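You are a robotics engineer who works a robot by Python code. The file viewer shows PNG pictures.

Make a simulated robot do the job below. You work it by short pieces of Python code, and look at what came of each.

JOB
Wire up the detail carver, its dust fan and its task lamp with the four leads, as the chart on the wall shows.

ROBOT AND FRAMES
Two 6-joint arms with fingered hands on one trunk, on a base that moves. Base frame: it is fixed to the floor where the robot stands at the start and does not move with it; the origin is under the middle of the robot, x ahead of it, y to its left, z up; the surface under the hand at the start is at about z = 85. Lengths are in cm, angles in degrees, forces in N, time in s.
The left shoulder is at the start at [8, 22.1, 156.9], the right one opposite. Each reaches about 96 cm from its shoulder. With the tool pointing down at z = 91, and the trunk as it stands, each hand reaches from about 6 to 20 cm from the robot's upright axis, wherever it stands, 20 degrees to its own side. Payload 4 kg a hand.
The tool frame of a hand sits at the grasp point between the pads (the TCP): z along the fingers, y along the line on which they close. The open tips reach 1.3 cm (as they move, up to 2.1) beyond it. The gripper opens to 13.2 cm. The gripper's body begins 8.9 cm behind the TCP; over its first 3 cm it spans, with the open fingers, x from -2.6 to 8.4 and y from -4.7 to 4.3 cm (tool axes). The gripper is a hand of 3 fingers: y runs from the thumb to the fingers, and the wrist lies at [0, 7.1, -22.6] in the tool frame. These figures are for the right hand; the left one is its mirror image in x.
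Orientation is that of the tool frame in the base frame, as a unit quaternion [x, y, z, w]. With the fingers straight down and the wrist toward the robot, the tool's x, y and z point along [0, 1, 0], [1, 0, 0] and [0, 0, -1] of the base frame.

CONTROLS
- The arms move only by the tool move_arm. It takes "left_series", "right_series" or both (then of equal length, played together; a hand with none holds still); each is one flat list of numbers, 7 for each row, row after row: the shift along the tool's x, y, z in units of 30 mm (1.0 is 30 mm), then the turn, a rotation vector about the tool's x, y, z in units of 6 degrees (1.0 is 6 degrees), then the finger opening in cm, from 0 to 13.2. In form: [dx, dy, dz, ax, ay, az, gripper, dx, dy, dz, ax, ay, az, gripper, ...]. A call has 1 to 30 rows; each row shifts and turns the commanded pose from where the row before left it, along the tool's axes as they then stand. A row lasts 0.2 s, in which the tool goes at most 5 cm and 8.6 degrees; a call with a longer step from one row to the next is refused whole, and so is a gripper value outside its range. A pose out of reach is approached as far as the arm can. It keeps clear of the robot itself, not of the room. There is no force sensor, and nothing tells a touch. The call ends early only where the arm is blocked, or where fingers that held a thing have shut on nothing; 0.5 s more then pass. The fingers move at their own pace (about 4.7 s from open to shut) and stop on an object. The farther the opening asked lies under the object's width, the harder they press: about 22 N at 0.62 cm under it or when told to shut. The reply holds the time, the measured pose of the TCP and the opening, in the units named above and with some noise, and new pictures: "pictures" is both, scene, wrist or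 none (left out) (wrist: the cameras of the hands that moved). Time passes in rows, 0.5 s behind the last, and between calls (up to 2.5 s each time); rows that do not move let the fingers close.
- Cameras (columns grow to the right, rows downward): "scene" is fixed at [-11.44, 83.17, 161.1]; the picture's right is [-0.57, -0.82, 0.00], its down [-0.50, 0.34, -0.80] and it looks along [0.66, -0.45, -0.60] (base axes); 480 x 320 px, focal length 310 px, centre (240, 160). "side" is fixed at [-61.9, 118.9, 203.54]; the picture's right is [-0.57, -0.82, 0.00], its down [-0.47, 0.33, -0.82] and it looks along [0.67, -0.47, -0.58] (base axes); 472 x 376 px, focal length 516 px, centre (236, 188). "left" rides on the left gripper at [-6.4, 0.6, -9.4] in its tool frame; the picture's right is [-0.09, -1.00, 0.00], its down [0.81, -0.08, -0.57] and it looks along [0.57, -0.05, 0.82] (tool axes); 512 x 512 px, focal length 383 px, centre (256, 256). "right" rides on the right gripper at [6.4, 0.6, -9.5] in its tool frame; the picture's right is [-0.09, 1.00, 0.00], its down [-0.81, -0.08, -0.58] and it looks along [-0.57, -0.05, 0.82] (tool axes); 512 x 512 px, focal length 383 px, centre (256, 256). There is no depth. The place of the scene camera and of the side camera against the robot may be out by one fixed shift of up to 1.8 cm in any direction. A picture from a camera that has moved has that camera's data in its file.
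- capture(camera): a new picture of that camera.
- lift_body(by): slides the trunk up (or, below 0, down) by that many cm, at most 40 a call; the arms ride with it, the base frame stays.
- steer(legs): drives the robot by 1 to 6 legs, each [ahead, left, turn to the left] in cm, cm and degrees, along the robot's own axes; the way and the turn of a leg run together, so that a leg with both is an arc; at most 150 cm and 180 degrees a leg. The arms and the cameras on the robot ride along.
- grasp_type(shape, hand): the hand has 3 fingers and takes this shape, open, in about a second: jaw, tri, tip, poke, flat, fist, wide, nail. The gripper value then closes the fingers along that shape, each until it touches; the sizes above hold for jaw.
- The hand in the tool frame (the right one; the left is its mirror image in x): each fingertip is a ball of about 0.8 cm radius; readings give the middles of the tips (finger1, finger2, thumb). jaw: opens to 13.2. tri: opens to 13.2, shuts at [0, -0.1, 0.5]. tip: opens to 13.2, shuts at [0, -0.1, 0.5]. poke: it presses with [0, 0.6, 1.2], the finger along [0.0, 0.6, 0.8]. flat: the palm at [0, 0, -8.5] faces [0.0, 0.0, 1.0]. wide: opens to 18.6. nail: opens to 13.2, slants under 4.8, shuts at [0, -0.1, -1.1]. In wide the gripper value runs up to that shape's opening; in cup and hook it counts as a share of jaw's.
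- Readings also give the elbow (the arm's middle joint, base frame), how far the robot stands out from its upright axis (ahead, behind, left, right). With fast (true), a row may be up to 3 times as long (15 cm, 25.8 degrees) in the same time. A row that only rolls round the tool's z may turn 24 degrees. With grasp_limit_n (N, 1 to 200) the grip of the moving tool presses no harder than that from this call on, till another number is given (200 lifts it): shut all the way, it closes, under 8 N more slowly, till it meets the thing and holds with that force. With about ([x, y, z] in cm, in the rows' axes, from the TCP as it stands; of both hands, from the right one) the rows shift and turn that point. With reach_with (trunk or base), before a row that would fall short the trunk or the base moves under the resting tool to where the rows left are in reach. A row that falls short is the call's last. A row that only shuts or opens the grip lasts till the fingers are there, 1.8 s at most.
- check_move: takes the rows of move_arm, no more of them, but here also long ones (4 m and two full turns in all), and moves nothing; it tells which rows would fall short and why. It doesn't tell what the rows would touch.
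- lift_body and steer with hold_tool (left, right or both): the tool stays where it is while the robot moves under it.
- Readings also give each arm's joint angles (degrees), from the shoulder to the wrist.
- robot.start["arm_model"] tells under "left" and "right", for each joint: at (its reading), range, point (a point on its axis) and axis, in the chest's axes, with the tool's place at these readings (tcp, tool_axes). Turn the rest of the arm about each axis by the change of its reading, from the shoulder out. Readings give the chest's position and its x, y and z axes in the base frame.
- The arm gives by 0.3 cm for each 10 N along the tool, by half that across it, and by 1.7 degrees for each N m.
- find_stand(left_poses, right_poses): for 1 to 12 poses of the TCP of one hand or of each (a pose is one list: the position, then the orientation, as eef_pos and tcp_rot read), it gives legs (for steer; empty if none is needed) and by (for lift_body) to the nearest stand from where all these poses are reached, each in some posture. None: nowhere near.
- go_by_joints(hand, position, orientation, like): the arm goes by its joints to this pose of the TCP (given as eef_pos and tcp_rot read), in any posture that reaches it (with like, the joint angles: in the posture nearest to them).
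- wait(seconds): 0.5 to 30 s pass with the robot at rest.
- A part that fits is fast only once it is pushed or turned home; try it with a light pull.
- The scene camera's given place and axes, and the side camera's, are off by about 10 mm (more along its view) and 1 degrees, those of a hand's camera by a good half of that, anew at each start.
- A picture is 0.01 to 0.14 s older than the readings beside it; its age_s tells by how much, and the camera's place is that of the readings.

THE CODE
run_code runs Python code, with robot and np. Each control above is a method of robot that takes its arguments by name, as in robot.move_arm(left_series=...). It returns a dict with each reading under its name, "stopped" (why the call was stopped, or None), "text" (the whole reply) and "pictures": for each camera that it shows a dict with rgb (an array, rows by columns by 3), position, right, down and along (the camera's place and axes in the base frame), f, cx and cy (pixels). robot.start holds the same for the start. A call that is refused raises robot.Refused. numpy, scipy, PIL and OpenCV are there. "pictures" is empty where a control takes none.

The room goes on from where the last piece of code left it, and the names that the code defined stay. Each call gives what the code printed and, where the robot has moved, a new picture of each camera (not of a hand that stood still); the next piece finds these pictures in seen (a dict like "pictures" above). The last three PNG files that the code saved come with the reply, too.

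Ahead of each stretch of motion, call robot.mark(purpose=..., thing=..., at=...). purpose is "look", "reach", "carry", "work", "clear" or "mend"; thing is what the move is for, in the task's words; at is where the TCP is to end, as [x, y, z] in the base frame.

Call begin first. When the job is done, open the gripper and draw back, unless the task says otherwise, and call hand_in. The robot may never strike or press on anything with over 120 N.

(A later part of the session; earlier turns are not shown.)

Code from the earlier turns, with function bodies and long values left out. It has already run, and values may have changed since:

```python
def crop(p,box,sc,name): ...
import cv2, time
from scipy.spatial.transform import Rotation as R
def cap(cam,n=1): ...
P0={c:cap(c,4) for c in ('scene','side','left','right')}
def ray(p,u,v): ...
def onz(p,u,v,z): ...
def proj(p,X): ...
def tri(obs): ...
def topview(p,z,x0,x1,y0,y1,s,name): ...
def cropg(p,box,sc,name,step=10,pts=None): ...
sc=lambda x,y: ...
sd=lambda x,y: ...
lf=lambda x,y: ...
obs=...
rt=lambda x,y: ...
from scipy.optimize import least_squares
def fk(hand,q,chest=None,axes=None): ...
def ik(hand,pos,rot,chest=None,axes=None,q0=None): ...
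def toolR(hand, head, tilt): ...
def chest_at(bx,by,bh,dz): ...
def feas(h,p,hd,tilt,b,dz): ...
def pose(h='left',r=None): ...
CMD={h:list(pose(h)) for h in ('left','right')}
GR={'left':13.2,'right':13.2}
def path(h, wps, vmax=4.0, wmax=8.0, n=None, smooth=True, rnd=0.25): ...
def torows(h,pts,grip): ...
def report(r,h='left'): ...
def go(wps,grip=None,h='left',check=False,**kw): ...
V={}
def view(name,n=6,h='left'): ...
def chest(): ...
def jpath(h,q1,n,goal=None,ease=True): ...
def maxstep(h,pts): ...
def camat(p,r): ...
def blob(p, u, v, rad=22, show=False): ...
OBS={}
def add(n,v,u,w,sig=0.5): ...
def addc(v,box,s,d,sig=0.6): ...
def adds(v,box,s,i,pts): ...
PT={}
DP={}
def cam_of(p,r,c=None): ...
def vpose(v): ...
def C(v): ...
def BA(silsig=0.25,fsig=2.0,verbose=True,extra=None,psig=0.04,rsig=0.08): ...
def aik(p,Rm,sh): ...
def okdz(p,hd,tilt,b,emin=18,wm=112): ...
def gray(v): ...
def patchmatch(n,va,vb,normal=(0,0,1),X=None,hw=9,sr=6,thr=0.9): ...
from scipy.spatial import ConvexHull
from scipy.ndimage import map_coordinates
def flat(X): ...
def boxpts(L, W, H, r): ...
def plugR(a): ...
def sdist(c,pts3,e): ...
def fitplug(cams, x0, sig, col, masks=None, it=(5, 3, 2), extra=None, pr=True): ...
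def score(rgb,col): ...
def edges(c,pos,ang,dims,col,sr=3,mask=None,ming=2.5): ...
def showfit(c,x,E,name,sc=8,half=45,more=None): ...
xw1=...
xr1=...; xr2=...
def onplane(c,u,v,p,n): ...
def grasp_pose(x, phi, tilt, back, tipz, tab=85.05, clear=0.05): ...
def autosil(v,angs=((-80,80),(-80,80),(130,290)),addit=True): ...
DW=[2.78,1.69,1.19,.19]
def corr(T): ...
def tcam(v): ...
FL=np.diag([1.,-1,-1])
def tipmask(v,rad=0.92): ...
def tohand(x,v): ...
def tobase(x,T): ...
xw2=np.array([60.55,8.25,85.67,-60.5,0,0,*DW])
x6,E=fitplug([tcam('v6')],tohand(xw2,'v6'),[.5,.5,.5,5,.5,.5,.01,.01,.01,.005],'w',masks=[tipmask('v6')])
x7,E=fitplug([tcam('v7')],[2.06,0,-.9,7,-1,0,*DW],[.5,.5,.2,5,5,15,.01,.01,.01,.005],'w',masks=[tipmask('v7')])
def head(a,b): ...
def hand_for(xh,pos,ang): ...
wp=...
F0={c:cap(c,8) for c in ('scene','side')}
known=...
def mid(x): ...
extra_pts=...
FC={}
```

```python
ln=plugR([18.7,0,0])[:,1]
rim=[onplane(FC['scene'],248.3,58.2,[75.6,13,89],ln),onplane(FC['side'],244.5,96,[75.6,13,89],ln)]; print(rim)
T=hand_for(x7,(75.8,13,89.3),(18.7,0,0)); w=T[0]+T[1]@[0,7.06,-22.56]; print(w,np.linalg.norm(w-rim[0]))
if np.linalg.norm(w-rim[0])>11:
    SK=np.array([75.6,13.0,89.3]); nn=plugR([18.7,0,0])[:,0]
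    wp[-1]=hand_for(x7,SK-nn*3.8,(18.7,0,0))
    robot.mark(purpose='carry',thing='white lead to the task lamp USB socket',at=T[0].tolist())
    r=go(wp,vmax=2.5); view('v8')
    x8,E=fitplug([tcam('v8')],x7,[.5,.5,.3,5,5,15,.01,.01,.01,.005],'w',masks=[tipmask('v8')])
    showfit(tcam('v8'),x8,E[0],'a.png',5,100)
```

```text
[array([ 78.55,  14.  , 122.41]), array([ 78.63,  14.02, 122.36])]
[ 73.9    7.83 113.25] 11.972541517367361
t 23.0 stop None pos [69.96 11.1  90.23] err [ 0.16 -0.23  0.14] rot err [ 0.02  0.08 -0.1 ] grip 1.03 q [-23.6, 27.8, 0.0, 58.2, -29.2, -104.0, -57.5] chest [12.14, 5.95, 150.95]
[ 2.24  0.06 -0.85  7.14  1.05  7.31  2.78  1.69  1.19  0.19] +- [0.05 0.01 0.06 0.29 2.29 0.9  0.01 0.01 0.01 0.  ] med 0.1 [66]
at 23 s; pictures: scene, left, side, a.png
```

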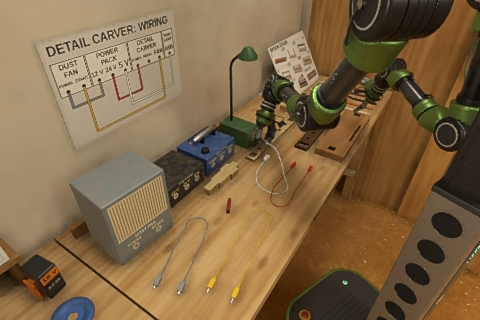

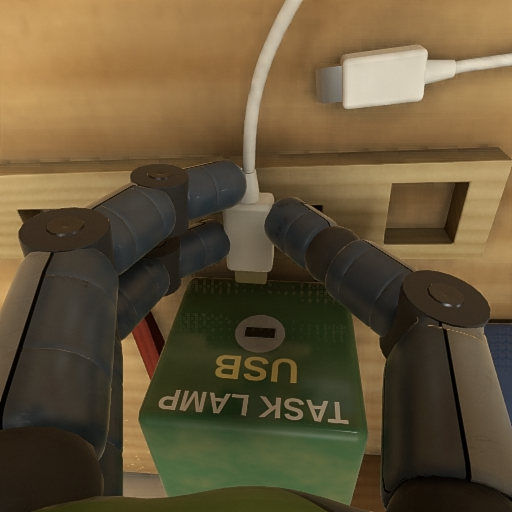

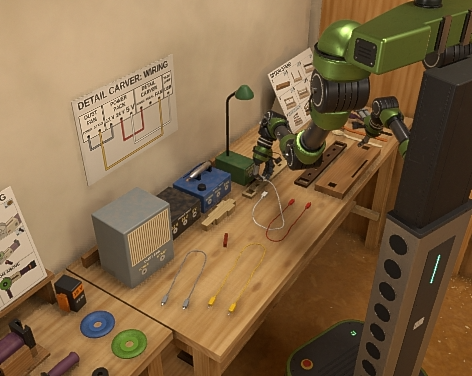

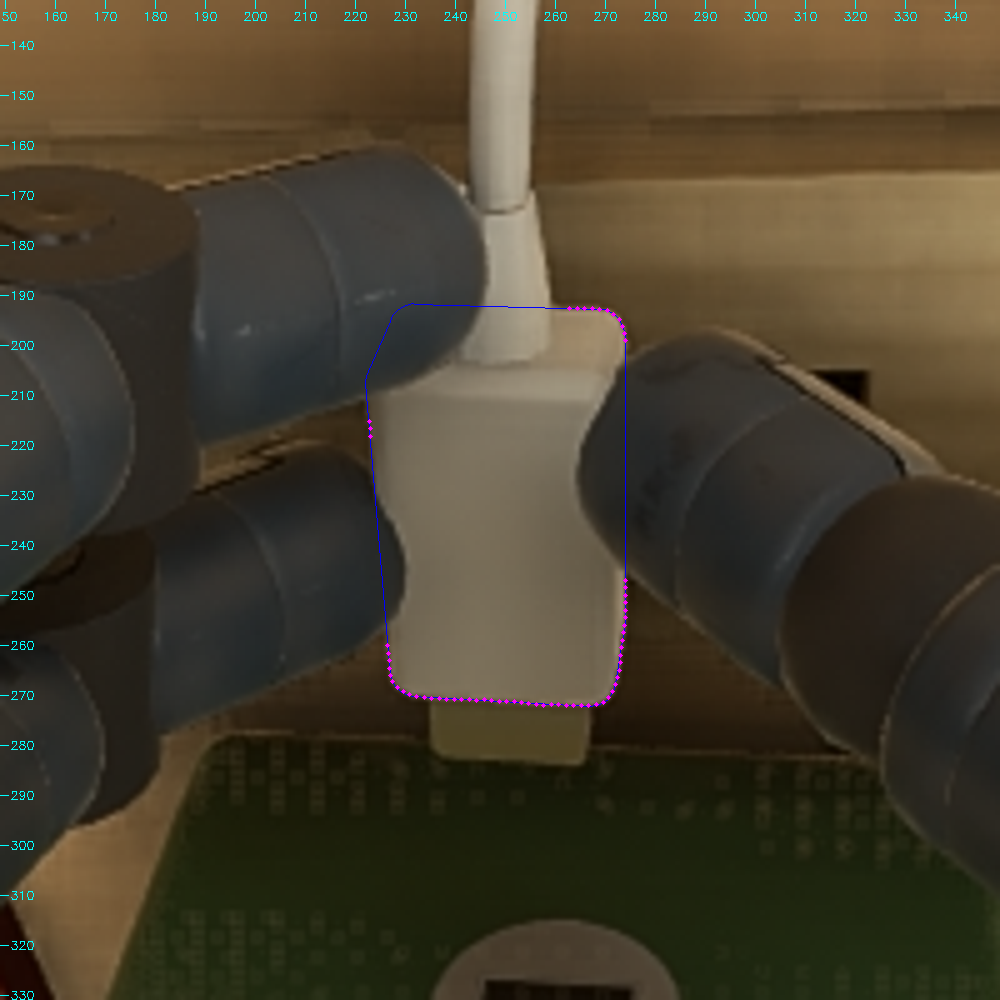

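```python
TH=np.linspace(0,2*np.pi,72,endpoint=False)
def ringpts(X,hd,D):
    l=plugR([hd,0,0])[:,1]; return X+D/2*(np.cos(TH)[:,None]*l+np.sin(TH)[:,None]*np.array([0,0,1.]))
def ringedges(c,X,hd,D,sr,mask=None,ch=0,ming=3):
    uv=proj(c,ringpts(X,hd,D)); tg=np.roll(uv,-1,0)-np.roll(uv,1,0); nr=np.c_[tg[:,1],-tg[:,0]]; nr/=np.linalg.norm(nr,axis=1)[:,None]
    nr*=np.sign(((uv-uv.mean(0))*nr).sum(1))[:,None]; g0=c['rgb'][...,ch].astype(np.float32); ds=np.arange(-sr,sr+.01,.1); out=[]
    for a,nn in zip(uv,nr):
        if a.min()<3 or a.max()>509 or (mask is not None and mask[int(a[1]),int(a[0])]): continue
        pp=a+ds[:,None]*nn; f=lambda z:map_coordinates(g0,[z[:,1]-.5,z[:,0]-.5],order=1)
        g=sum(f(pp-k*nn)-f(pp+k*nn) for k in (.3,.6,.9,1.2))/6; k=g.argmax()
        if 0<k<len(ds)-1 and g[k]>ming: out.append(pp[k])
    return np.array(out).reshape(-1,2)
def fitring(cams,X0,hd,D=2.2,sig=(1,1,1,.3,.001),masks=None,it=(5,3,2),pr=True,ch=0):
    x0=np.r_[X0,hd,D]; x=x0.copy(); sig=np.array(sig,float)
    for sr in it:
        E=[ringedges(c,x[:3],x[3],x[4],sr,None if masks is None else masks[i],ch) for i,c in enumerate(cams)]
        def f(d,raw=False):
            y=x0+d*sig; e=np.concatenate([sdist(c,ringpts(y[:3],y[3],y[4]),e) for c,e in zip(cams,E)])
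            if raw: return e
            w=e/.4; return np.r_[np.sign(w)*np.sqrt(np.log1p(w*w)),d]
        s=least_squares(f,(x-x0)/sig); x=x0+s.x*sig
    if pr: print('ring',np.round(x,3).tolist(),'+-',np.sqrt(np.diag(np.linalg.inv(s.jac.T@s.jac)))*sig,'med',np.median(np.abs(f(s.x,True))).round(2),[len(e) for e in E])
    return x,E
for n in ('cFAN','cPED','cPOW','V5'):
    for v in ('v0','v1'):
        x,E=fitring([C(v)],PT[n],21.3,2.2,(.03,.03,.03,.1,.3),it=(3,2)); add(n,v,*proj(C(v),x[:3]),0.25)
x,E=fitring([C('v8')],onz(C('v8'),260,333,89.3),18.7); add('USB','v8',*proj(C('v8'),x[:3]),.25)
for v in ('v2','v3'):
    y,E=fitring([C(v)],x[:3],18.7,it=(4,3,2)); add('USB',v,*proj(C(v),y[:3]),.25)
for n in ['h1','h2','h3','h4','e2']: print(n,patchmatch(n,'v1','v8',hw=8,sr=8))
for n in ['k9','k12','k13']:
    if n in PT: print(n,[patchmatch(n,'v4',v,hw=8,sr=12) for v in ('v5','v6')])
s=BA(silsig=0.2,extra=flat,verbose=['h1','USB','cFAN','cPED','cPOW','V5'],psig=.06,rsig=.12)
print({k:v for k,v in DP.items()})
x,E=fitring([C('v8')],PT['USB'],18.7,sig=(.02,.02,.02,.1,.3))
cropg(V['v8'],(215,255,305,365),9,'a.png',10,pts=E)
```

```text
ring [73.631, 26.17, 89.253, 21.292, 2.206] +- [0.01 0.01 0.03 0.1  0.01] med 0.09 [72]
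ring [73.619, 26.153, 89.236, 21.297, 2.217] +- [0.02 0.01 0.02 0.1  0.01] med 0.08 [72]
ring [71.644, 31.255, 89.302, 21.305, 2.2] +- [0.01 0.02 0.03 0.1  0.01] med 0.09 [72]
ring [71.608, 31.249, 89.284, 21.298, 2.218] +- [0.02 0.01 0.02 0.1  0.01] med 0.09 [72]
ring [69.668, 36.398, 89.269, 21.312, 2.214] +- [0.   0.02 0.02 0.1  0.01] med 0.09 [72]
ring [69.651, 36.387, 89.251, 21.302, 2.235] +- [0.02 0.02 0.02 0.1  0.01] med 0.07 [72]
ring [66.331, 45.041, 89.301, 21.327, 2.205] +- [0.01 0.02 0.02 0.1  0.02] med 0.11 [71]
ring [66.305, 45.027, 89.286, 21.301, 2.22] +- [0.01 0.02 0.02 0.1  0.01] med 0.1 [72]
ring [75.696, 12.949, 89.454, 18.574, 2.2] +- [0.03 0.01 0.03 0.24 0.  ] med 0.08 [72]
ring [75.538, 13.002, 89.427, 18.623, 2.2] +- [0.09 0.02 0.09 0.26 0.  ] med 0.01 [72]
ring [75.595, 12.996, 89.339, 18.584, 2.2] +- [0.09 0.02 0.09 0.26 0.  ] med 0.1 [72]
h1 None
h2 [0.37 2.57]
h3 [1.68 2.98]
h4 [1.14 3.11]
e2 None
k12 [array([-1.3 ,  2.78]), None]
k13 [None, None]
mount [-0.05  0.05 -1.56 -0.45  0.03 -0.06 -0.65] +- [0.1  0.06 0.12 0.18 0.19 0.19 1.52] rms 0.13 sil 0.056 cost 26.2 dof 171
  cFAN [73.52 26.09 89.51] [0.09 0.07 0.19] n 2 maxerr 0.03
  cPED [71.56 31.17 89.52] [0.09 0.09 0.19] n 2 maxerr 0.02
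  cPOW [69.6  36.27 89.52] [0.09 0.12 0.2 ] n 2 maxerr 0.01
  V5 [66.28 44.86 89.57] [0.12 0.18 0.23] n 2 maxerr 0.05
  h1 [71.08 17.01 86.64] [0.08 0.04 0.16] n 5 maxerr 0.43
  USB [75.64 12.97 89.43] [0.13 0.05 0.17] n 4 maxerr 0.9
{'v0': array([-0.  , -0.01,  0.01, -0.02,  0.  ,  0.01]), 'v1': array([ 0.02, -0.01,  0.03, -0.  , -0.05, -0.02]), 'v3': array([ 0.03,  0.02,  0.03,  0.06, -0.07,  0.01]), 'v2': array([-0.03,  0.02, -0.05,  0.  ,  0.08,  0.03]), 'v4': array([ 0.01, -0.06,  0.07, -0.08, -0.05, -0.07]), 'v5': array([ 0.01,  0.01, -0.02,  0.04,  0.01,  0.03]), 'v8': array([-0.04,  0.01, -0.06, -0.02,  0.02,  0.01])}
ring [75.642, 12.973, 89.43, 18.679, 2.203] +- [0.01 0.   0.01 0.1  0.01] med 0.1 [72]
Traceback (most recent call last):
  File "code29", line 37, in <module>
    cropg(V['v8'],(215,255,305,365),9,'a.png',10,pts=E)
    ~~~~~^^^^^^^^^^^^^^^^^^^^^^^^^^^^^^^^^^^^^^^^^^^^^^
  File "code3", line 11, in cropg
    for u,v in pts: cv2.drawMarker(im,(int((u-box[0])*sc),int((v-box[1])*sc)),(0,255,0),cv2.MARKER_CROSS,8,1)
        ^^^
ValueError: too many values to unpack (expected 2)
at 23 s; pictures: none, as the robot has not moved
```

```python
DW=[2.79,1.695,1.19,.19]
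SIGH=[.5,.5,.3,5,1.5,15,.01,.01,.01,.005]
xh,E=fitplug([tcam('v8')],[*x8[:4],-.5,x8[5],*DW],SIGH,'w',masks=[tipmask('v8')])
def rel(xh,v,sk,hd,pin):
    xb=tobase(xh,vpose(v)); Q=plugR([hd,0,0]); tip=xb[:3]+plugR(xb[3:6])[:,0]*pin
    print('tip in socket axes (in,left,up)',Q.T@(tip-sk),'face',Q.T@(xb[:3]-sk),'angles',xb[3:6]-[hd,0,0])
x,E=fitring([cam_of(*pose())|{'rgb':V['v8']['rgb']}],PT['USB'],18.7); SK=x[:3]; HD=18.7; nn=plugR([HD,0,0])[:,0]
r=go([corr(hand_for(xh,SK-nn*1.15,(HD,0,0)))],n=4); view('v9')
xh,E=fitplug([tcam('v9')],[*xh[:4],-.5,xh[5],*DW],SIGH,'w',masks=[tipmask('v9')])
def plugmask(v,xh,pin=.9,pw=.7):
    m=tipmask(v).astype(np.uint8); c=tcam(v)
    for P in (boxpts(xh[6]+.2,xh[7]+.2,xh[8]+.2,.2)+[.1,0,0],boxpts(pin+.2,2*pw,.6,.05)+[pin+.1,0,0]):
        uv=proj(c,P@plugR(xh[3:6]).T+xh[:3]); cv2.fillPoly(m,[uv[ConvexHull(uv).vertices].astype(np.int32)],1)
    return m>0
x,E=fitring([C('v9')],SK,HD,masks=[plugmask('v9',xh)]); rel(xh,'v9',x[:3],HD,.82); rel(xh,'v9',SK,HD,.82)
sh=np.array([[.82,.6,.225],[.82,-.6,.225]])@plugR(xh[3:6]).T+xh[:3]
cropg(V['v9'],(205,240,305,330),10,'a.png',10,pts=proj(tcam('v9'),sh))
cropg(V['v8'],(215,275,305,365),10,'b.png',10)
cropg(V['v8'],(300,30,470,120),6,'c.png',10)
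```

```text
[ 2.2   0.07 -0.81  6.98 -0.    7.09  2.79  1.69  1.19  0.19] +- [0.04 0.01 0.05 0.31 1.32 0.84 0.01 0.01 0.01 0.  ] med 0.1 [65]
ring [75.666, 12.955, 89.509, 18.552, 2.2] +- [0.03 0.01 0.03 0.24 0.  ] med 0.09 [72]
t 24.1 stop None pos [72.3  12.39 90.19] err [ 0.05 -0.    0.04] rot err [ 0.29 -0.03 -0.08] grip 1.03 q [-21.0, 31.5, 0.0, 52.5, -28.5, -101.1, -58.4] chest [12.14, 5.95, 150.95]
[ 2.2   0.07 -0.83  7.01 -0.29  7.24  2.79  1.7   1.19  0.19] +- [0.05 0.01 0.05 0.32 1.32 0.84 0.01 0.01 0.01 0.  ] med 0.1 [64]
ring [75.66, 13.027, 89.353, 18.531, 2.2] +- [0.03 0.   0.03 0.23 0.  ] med 0.09 [52]
tip in socket axes (in,left,up) [-0.37  0.18  0.05] face [-1.19  0.18  0.05] angles [ 0.01 -0.1   0.37]
tip in socket axes (in,left,up) [-0.36  0.25 -0.11] face [-1.18  0.25 -0.11] angles [ 0.01 -0.1   0.37]
at 24 s; pictures: scene, left, side, a.png, b.png, c.png
```

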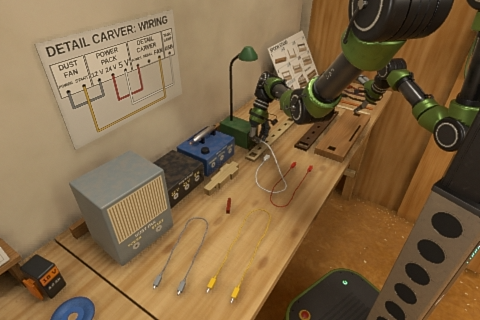

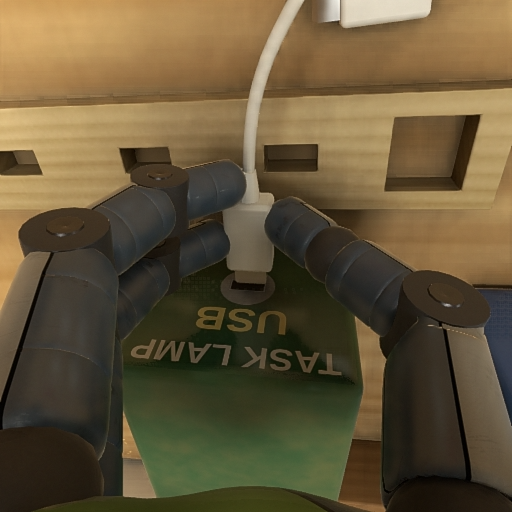

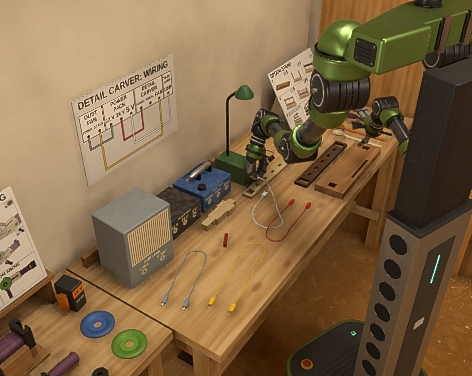

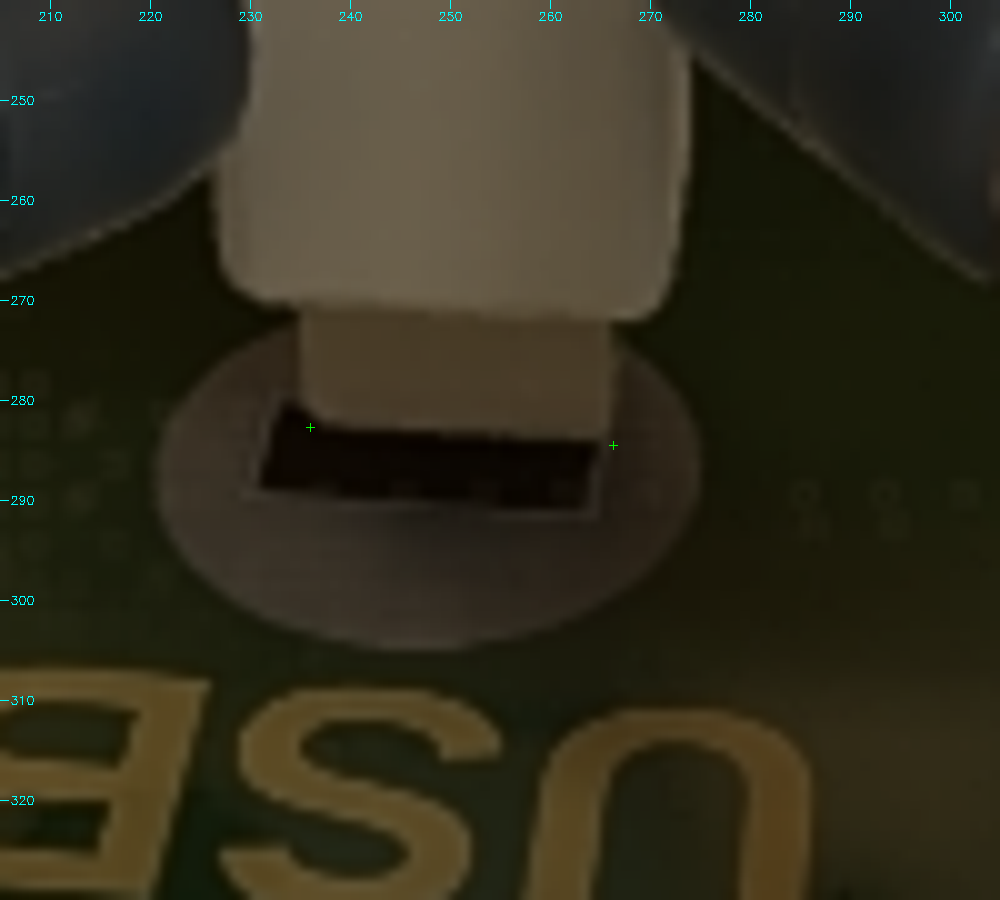

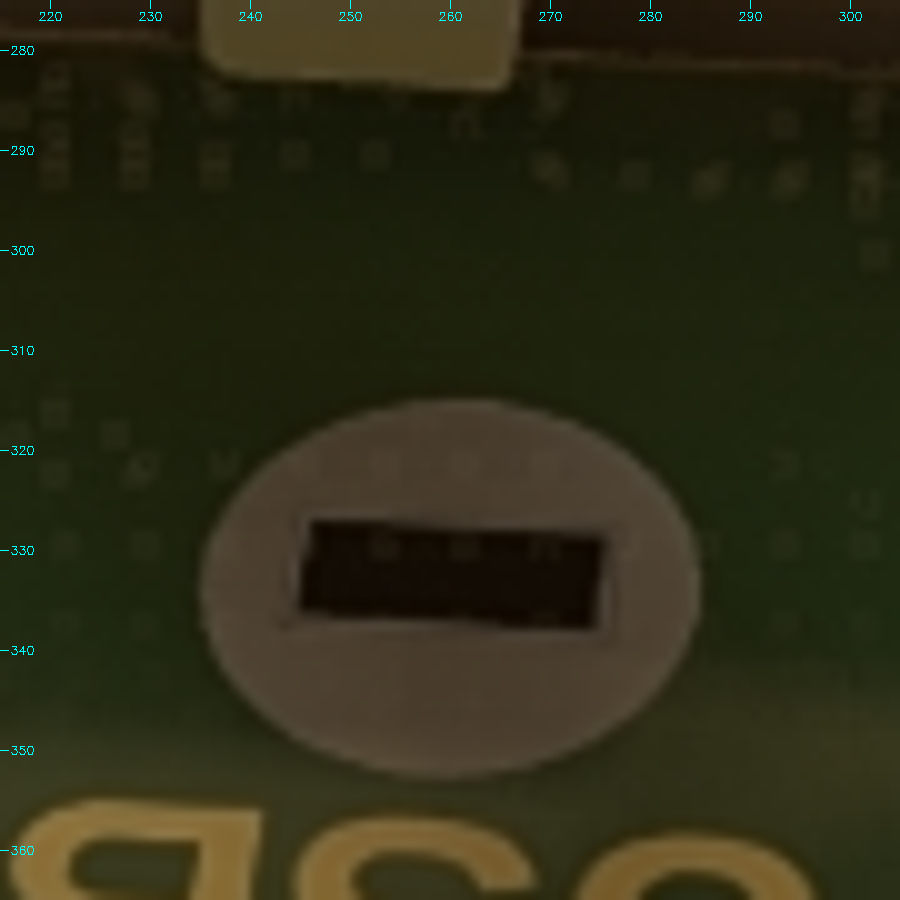

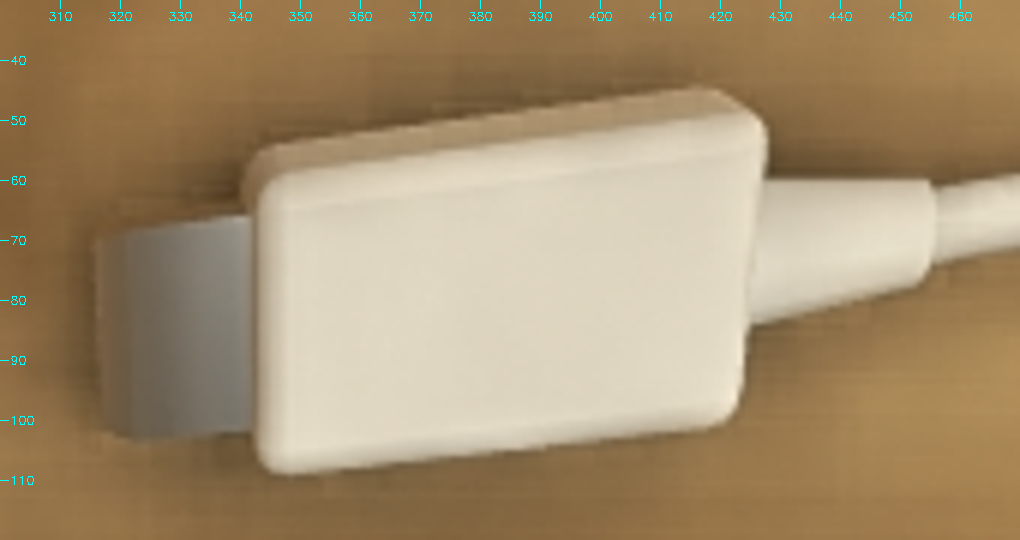

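```python
def nudge(ds,hd,n=None,grip=None,dang=None,**kw):
    # ds: list of cumulative shifts (in,left,up), one per row
    Q=plugR([hd,0,0]); p0,r0=CMD['left']; pts=[(p0+Q@np.array(d,float),r0) for d in ds]
    g=GR['left'] if grip is None else grip
    r=robot.move_arm(left_series=torows('left',pts,g),**kw); CMD['left']=list(pts[-1]); GR['left']=float(np.ravel(g)[-1]); report(r)
    if r['stopped']: print(r['text'])
    return r
def bright(v,box,sc,name,gain=2.2,pts=None):
    cropg(np.clip(V[v]['rgb']*float(gain),0,255).astype(np.uint8),box,sc,name,10,pts=pts)
def meas(v,col='w',pin=.9,pw=.7):
    global xh,SK
    view(v,10)
    xh,E=fitplug([tcam(v)],[*xh[:4],PITCH0,xh[5],*xh[6:]],SIGH,col,masks=[tipmask(v)])
    x,E2=fitring([C(v)],SK,HD,masks=[plugmask(v,xh,pin,pw)]); rel(xh,v,x[:3],HD,pin)
    bright(v,(195,180,305,320),7,'a.png',pts=list(E2[0][::3])+list(E[0][::3]))
    return x[:3]
PITCH0=-.5; SK=x[:3]
robot.mark(purpose='work',thing='push the white plug into the task lamp USB socket',at=(pose()[0]+nn*1.2).tolist())
r=nudge([(.08,-.18,-.04),(.18,-.18,-.04),(.35,-.18,-.04),(.55,-.18,-.04)],HD); meas('v10');
```

```text
t 25.5 stop None pos [72.83 12.3  90.18] err [ 0.01 -0.1   0.07] rot err [ 0.04  0.16 -0.21] grip 1.03 q [-20.9, 32.8, 0.0, 50.4, -28.4, -100.2, -58.2] chest [12.09, 5.92, 150.95]
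[ 2.21  0.07 -0.92  7.05 -0.5   8.04  2.79  1.7   1.19  0.19] +- [0.04 0.01 0.05 0.29 1.27 0.87 0.01 0.01 0.01 0.  ] med 0.1 [65]
ring [75.643, 12.965, 89.331, 18.548, 2.2] +- [0.03 0.01 0.03 0.24 0.  ] med 0.1 [47]
tip in socket axes (in,left,up) [ 0.22 -0.04 -0.06] face [-0.68 -0.04 -0.05] angles [-0.1  -0.57  1.01]
at 26 s; pictures: scene, left, side, a.png
```

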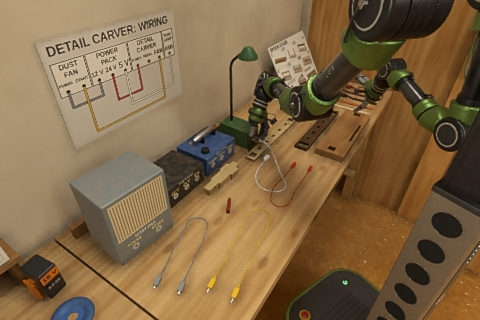

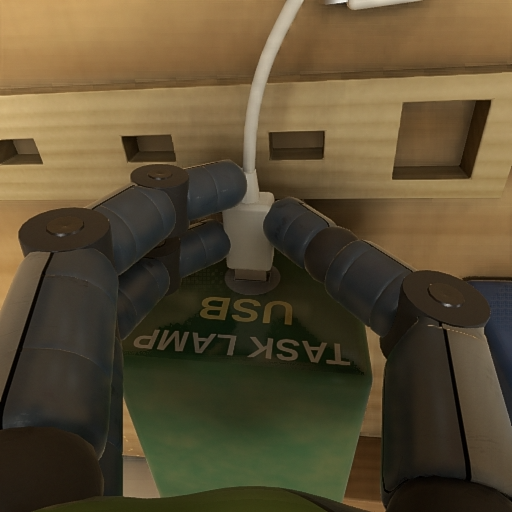

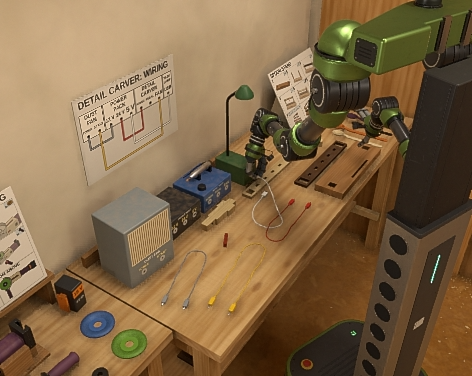

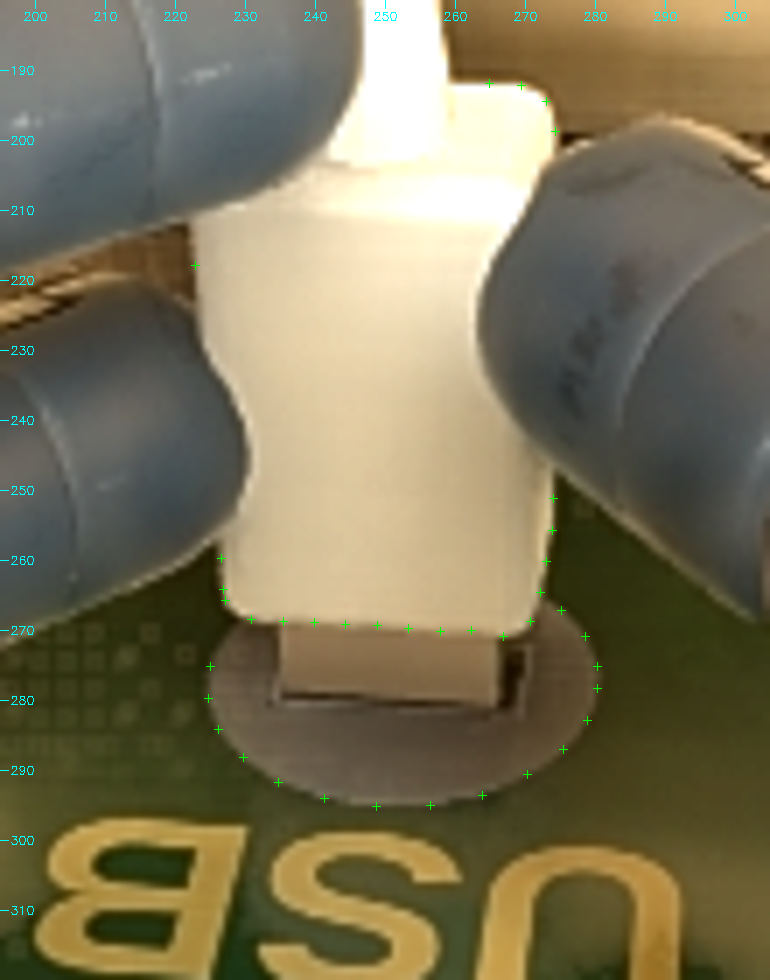

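```python
r=nudge([(.12,.05,.0),(.26,.05,.0),(.40,.05,.0),(.52,.05,0)],HD); meas('v11'); print(r['left_fingertips'])
```

```text
t 26.7 stop None pos [72.98 12.41 90.05] err [-0.32 -0.2  -0.06] rot err [ 0.26  0.3  -0.21] grip 1.08 q [-20.6, 33.4, 0.0, 49.1, -28.4, -99.7, -58.3] chest [12.08, 5.88, 150.83]
[ 2.19  0.05 -0.89  6.71 -0.28  8.46  2.79  1.7   1.19  0.19] +- [0.04 0.01 0.05 0.31 1.29 0.94 0.01 0.01 0.01 0.  ] med 0.09 [60]
ring [75.684, 12.992, 89.233, 18.593, 2.2] +- [0.03 0.01 0.04 0.25 0.  ] med 0.09 [45]
tip in socket axes (in,left,up) [ 0.33 -0.02 -0.05] face [-0.57 -0.01 -0.04] angles [-0.42 -0.38  1.66]
[[-1.27, 1.26, 0.47], [1.22, 1.55, 0.61], [0.02, -1.08, 0.3]]
at 27 s; pictures: scene, side, a.png
```

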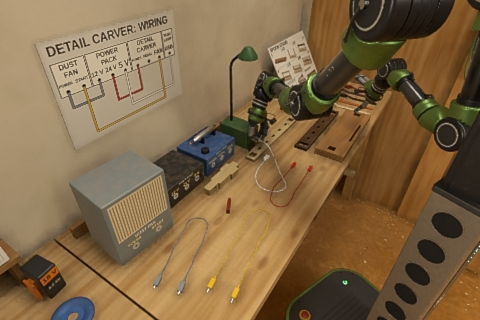

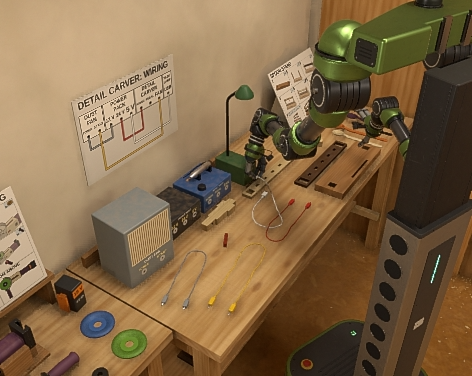

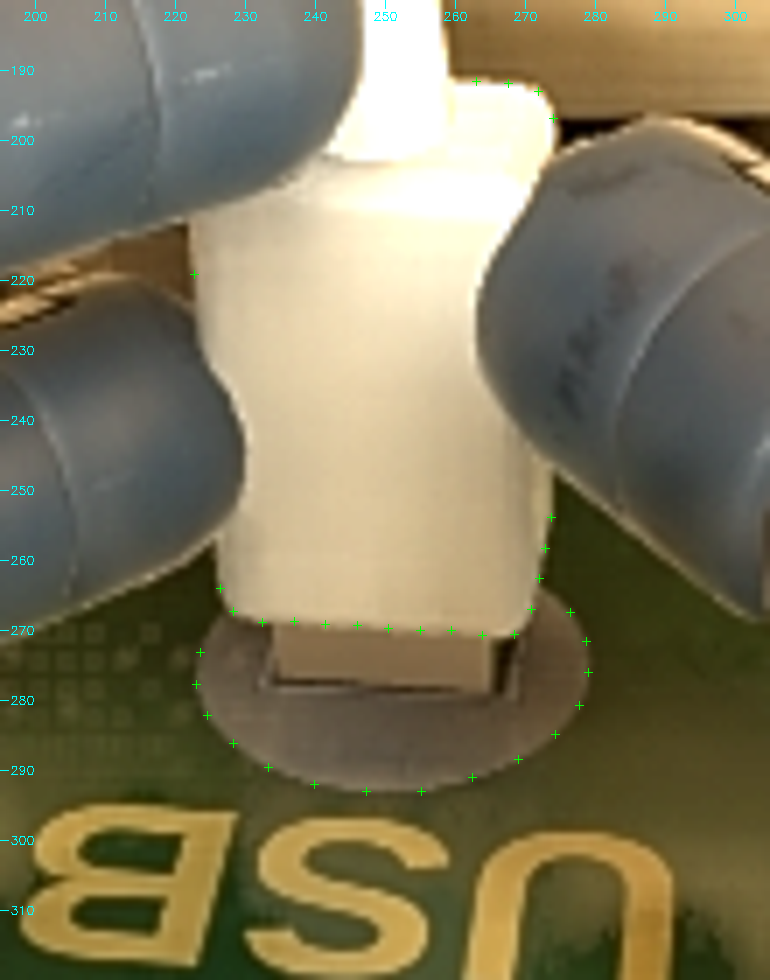

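```python
r=nudge([(.15,.0,.02),(.3,.0,.04),(.4,0,.05)],HD); meas('v12'); print(r['left_fingertips'])
for v in ('v9','v10','v11','v12'):
    o=[]
    for n in ('h2','h3','h4'):
        patchmatch(n,'v8',v,hw=8,sr=8)
        if v in OBS[n]: o.append(onz(C(v),*OBS[n][v][:2],86.6))
    print(v,o)
```

```text
t 27.5 stop None pos [73.16 12.48 90.09] err [-0.52 -0.26 -0.07] rot err [ 0.25  0.41 -0.33] grip 1.09 q [-20.4, 34.1, 0.0, 47.9, -28.4, -99.2, -58.4] chest [12.02, 5.88, 150.82]
[ 2.15  0.02 -0.86  6.36 -0.29  9.15  2.79  1.7   1.19  0.19] +- [0.05 0.01 0.05 0.31 1.29 0.93 0.01 0.01 0.01 0.  ] med 0.1 [59]
ring [75.619, 12.947, 89.305, 18.602, 2.2] +- [0.03 0.01 0.04 0.26 0.  ] med 0.1 [38]
tip in socket axes (in,left,up) [ 0.55 -0.01 -0.06] face [-0.35  0.   -0.05] angles [-0.88 -0.45  2.39]
[[-1.27, 1.26, 0.47], [1.22, 1.55, 0.61], [0.02, -1.08, 0.3]]
v9 [array([68.39, 16.  , 86.6 ]), array([67.37, 18.68, 86.6 ]), array([70.05, 19.76, 86.6 ])]
v10 [array([68.38, 15.93, 86.6 ]), array([67.37, 18.61, 86.6 ]), array([70.04, 19.67, 86.6 ])]
v11 [array([68.39, 15.93, 86.6 ]), array([67.38, 18.6 , 86.6 ]), array([70.04, 19.67, 86.6 ])]
v12 [array([68.35, 15.91, 86.6 ]), array([67.34, 18.59, 86.6 ]), array([70.01, 19.66, 86.6 ])]
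at 28 s; pictures: scene, side, a.png
```

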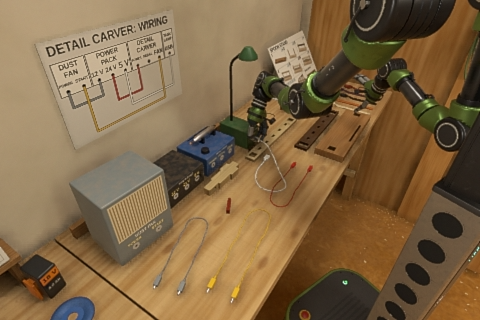

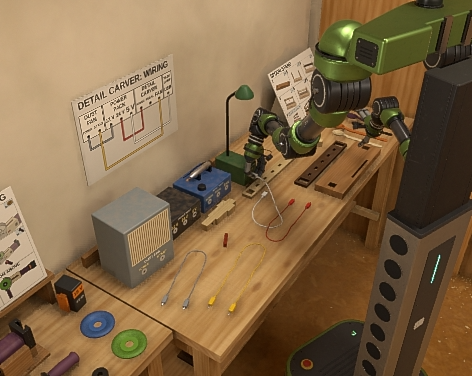

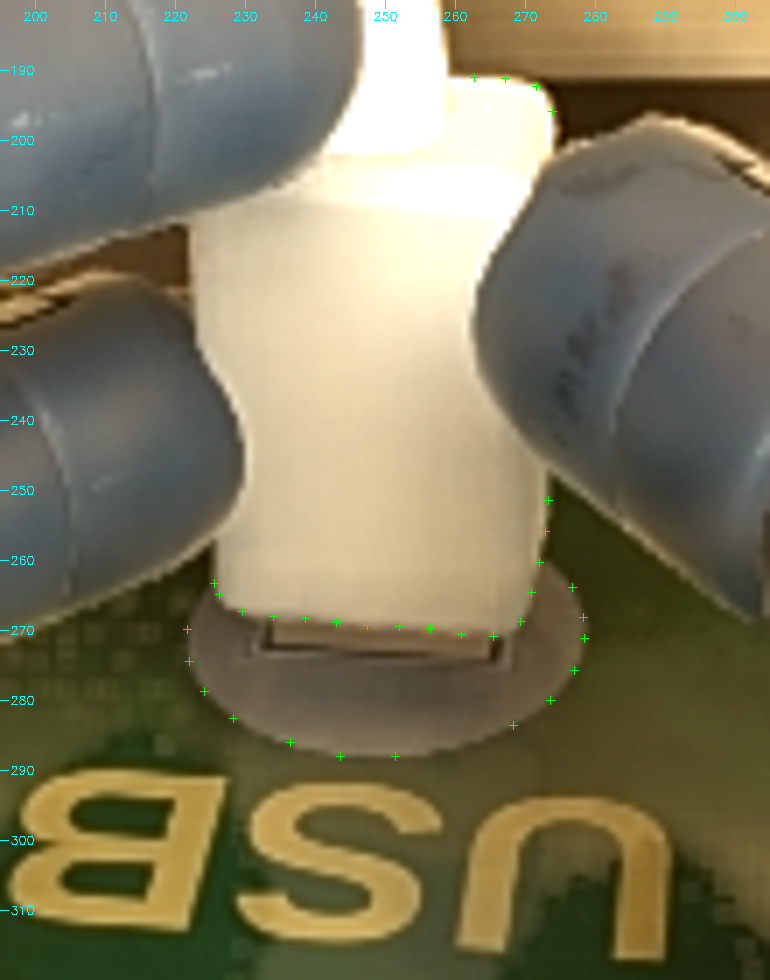

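```python
def push(d,hd,n=3,rot=(0,0,0),grip=None):
    # shift d (in,left,up) and turn rot (roll, about left, yaw) about the plug's face
    Q=plugR([hd,0,0]); p0,r0=CMD['left']; c=p0+r0@FL@xh[:3]; pts=[]
    for s in np.arange(1,n+1)/n:
        W=R.from_rotvec(Q@np.radians(rot)*s).as_matrix(); pts.append((c+W@(p0-c)+Q@np.array(d,float)*s,W@r0))
    g=GR['left'] if grip is None else grip
    r=robot.move_arm(left_series=torows('left',pts,g)); CMD['left']=list(pts[-1]); GR['left']=float(np.ravel(g)[-1]); report(r)
    print('lag in socket axes',Q.T@(pose()[0]-CMD['left'][0]))
    if r['stopped']: print(r['text'])
    return r
r=push((.55,0,.03),HD,rot=(-1.5,0,.5)); meas('v13');
```

```text
t 29.3 stop None pos [73.58 12.6  90.16] err [-0.62 -0.32 -0.02] rot err [ 0.07  0.65 -0.16] grip 1.1 q [-19.5, 34.3, 0.0, 47.7, -27.0, -98.3, -58.5] chest [11.99, 5.8, 150.91]
lag in socket axes [-0.69 -0.11 -0.02]
[ 2.15  0.   -0.89  6.    0.13 10.8   2.79  1.69  1.19  0.19] +- [0.05 0.01 0.06 0.35 1.3  1.01 0.01 0.01 0.01 0.  ] med 0.1 [57]
ring [75.679, 12.932, 89.321, 18.656, 2.2] +- [0.07 0.01 0.08 0.29 0.  ] med 0.07 [20]
tip in socket axes (in,left,up) [ 0.93 -0.02 -0.03] face [ 0.03 -0.01 -0.03] angles [-0.52 -0.25  2.43]
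at 29 s; pictures: scene, left, side, a.png
```

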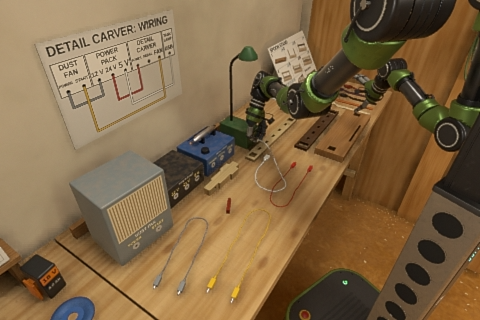

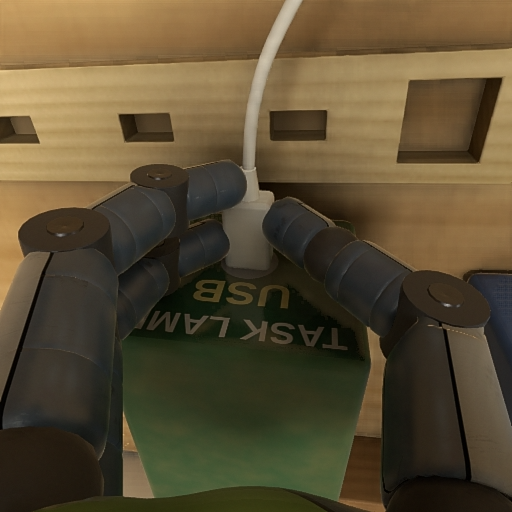

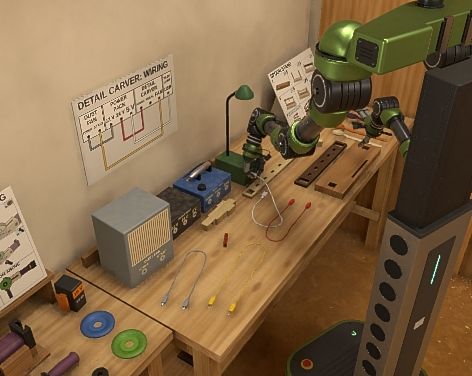

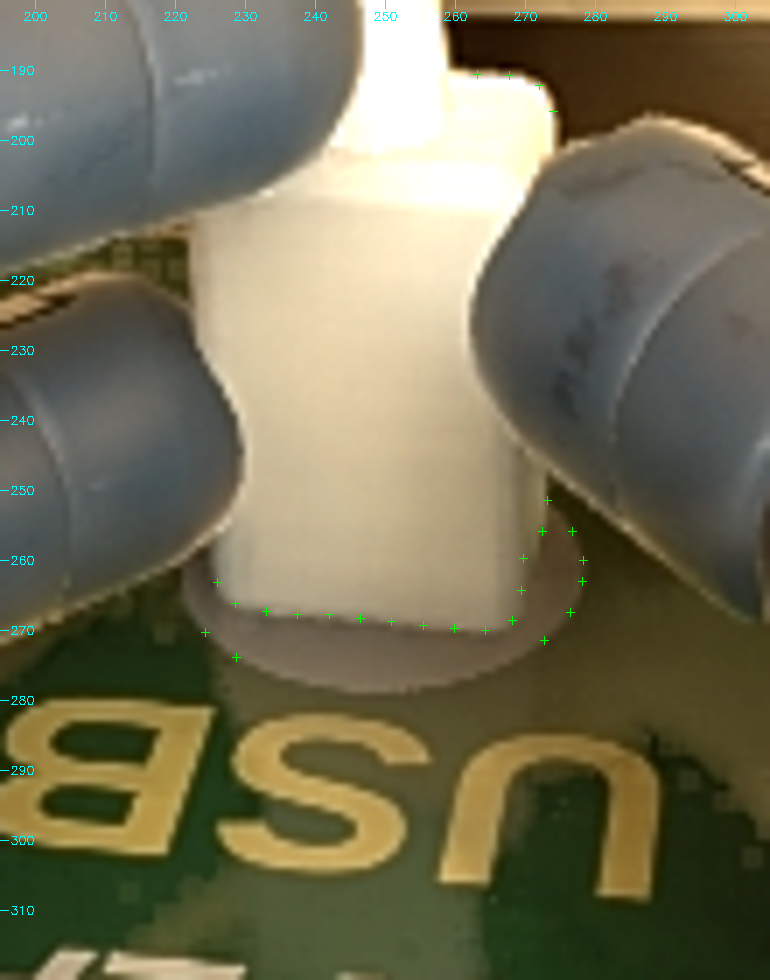

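```python
def gap(v,u=None,lo=250,hi=300,ch=0):
    # rows of the plug's front edge and the ring's top edge
    u=int(proj(tcam(v),xh[:3])[0]) if u is None else u
    g=V[v]['rgb'][lo:hi,u-5:u+5,ch].astype(float).mean(1); gs=np.interp(np.arange(0,len(g)-1,.05),np.arange(len(g)),g)
    from scipy.ndimage import gaussian_filter1d
    from scipy.signal import find_peaks
    d=-gaussian_filter1d(gs,14,order=1)*20; k,_=find_peaks(np.abs(d),height=2); print(v,[(round(lo+.5+i*.05,2),round(d[i],1)) for i in k])
r=push((.25,0,0),HD,n=2); meas('v14'); gap('v13',249);gap('v14',249)
```

```text
t 30.1 stop None pos [73.61 12.61 90.13] err [-0.82 -0.39 -0.05] rot err [ 0.06  0.75 -0.28] grip 1.1 q [-19.4, 34.7, 0.0, 46.8, -26.9, -98.0, -58.5] chest [11.8, 5.83, 150.93]
lag in socket axes [-0.91 -0.11 -0.05]
[ 2.1   0.01 -0.83  6.33  0.08 10.12  2.79  1.69  1.19  0.19] +- [0.04 0.01 0.05 0.32 1.33 1.08 0.01 0.01 0.01 0.  ] med 0.11 [59]
ring [75.662, 12.934, 89.35, 18.649, 2.2] +- [0.08 0.01 0.09 0.29 0.  ] med 0.1 [18]
tip in socket axes (in,left,up) [ 0.93 -0.   -0.03] face [ 0.03  0.   -0.03] angles [-0.31 -0.46  1.79]
v13 [(np.float64(268.65), np.float64(11.4)), (np.float64(278.95), np.float64(9.0)), (np.float64(283.2), np.float64(-13.3)), (np.float64(286.5), np.float64(7.1)), (np.float64(289.0), np.float64(8.4)), (np.float64(293.15), np.float64(-10.5))]
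v14 [(np.float64(268.9), np.float64(12.5)), (np.float64(279.0), np.float64(9.7)), (np.float64(283.2), np.float64(-14.0)), (np.float64(286.6), np.float64(7.6)), (np.float64(288.95), np.float64(8.8)), (np.float64(293.25), np.float64(-11.1))]
at 30 s; pictures: scene, side, a.png
```

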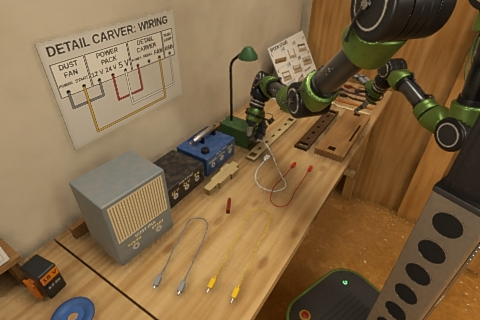

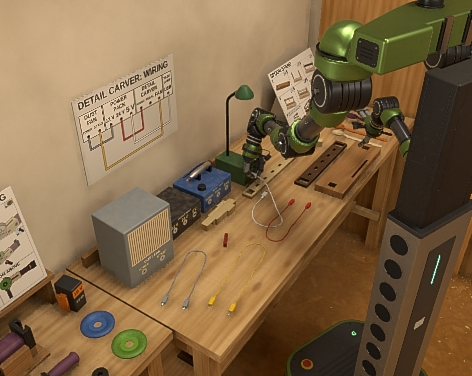

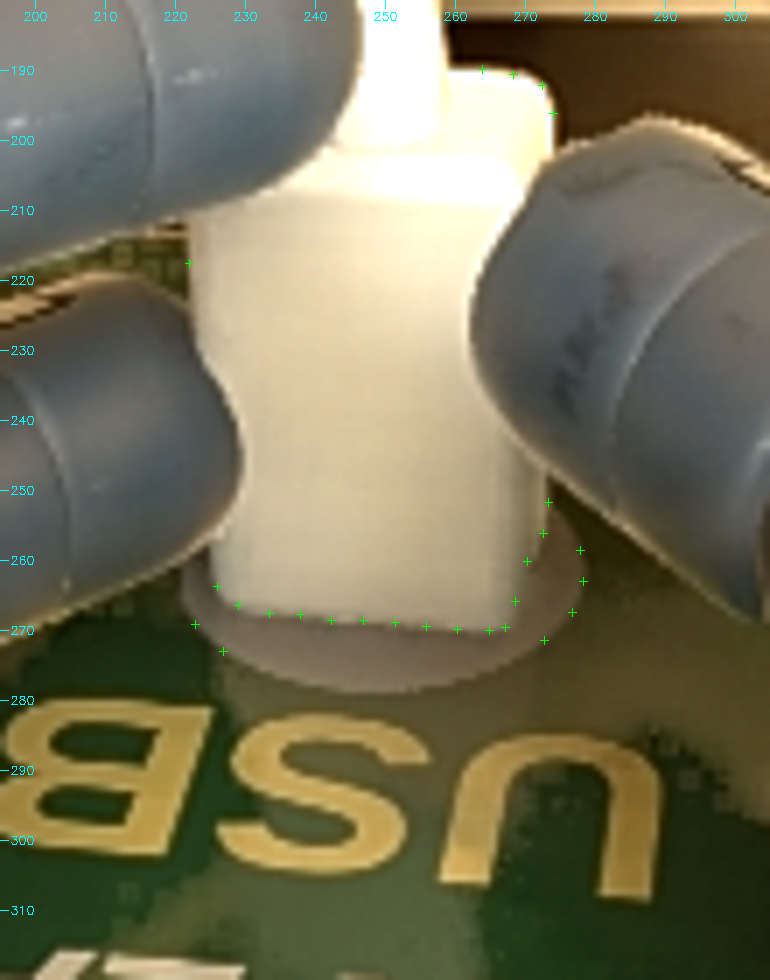

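```python
robot.mark(purpose='work',thing='light pull on the white plug in the task lamp',at=pose()[0].tolist())
r=push((-1.12,-.04,-.05),HD,n=3); meas('v15'); gap('v15',249)
F={c:cap(c,8) for c in ('scene','side')}
cropg(F['scene'],(215,115,325,225),8,'b.png')
```

```text
t 31.0 stop None pos [73.43 12.54 90.05] err [ 0.04 -0.06 -0.08] rot err [-0.02  0.3  -0.01] grip 1.1 q [-19.8, 33.1, 0.0, 49.9, -27.1, -99.0, -58.2] chest [12.39, 5.92, 150.97]
lag in socket axes [ 0.02 -0.07 -0.08]
[ 2.18  0.03 -0.85  6.43 -0.65  8.86  2.79  1.69  1.19  0.19] +- [0.04 0.01 0.05 0.29 1.26 0.89 0.01 0.01 0.01 0.  ] med 0.1 [61]
ring [75.59, 12.909, 89.233, 18.66, 2.2] +- [0.05 0.01 0.05 0.28 0.  ] med 0.08 [21]
tip in socket axes (in,left,up) [ 0.91  0.01 -0.01] face [0.01 0.01 0.01] angles [-0.06 -0.79  0.31]
v15 [(np.float64(270.45), np.float64(12.4)), (np.float64(280.35), np.float64(7.6)), (np.float64(284.95), np.float64(-12.2)), (np.float64(288.3), np.float64(7.3)), (np.float64(291.0), np.float64(7.7)), (np.float64(295.1), np.float64(-9.1))]
at 31 s; pictures: scene, side, a.png, b.png
```

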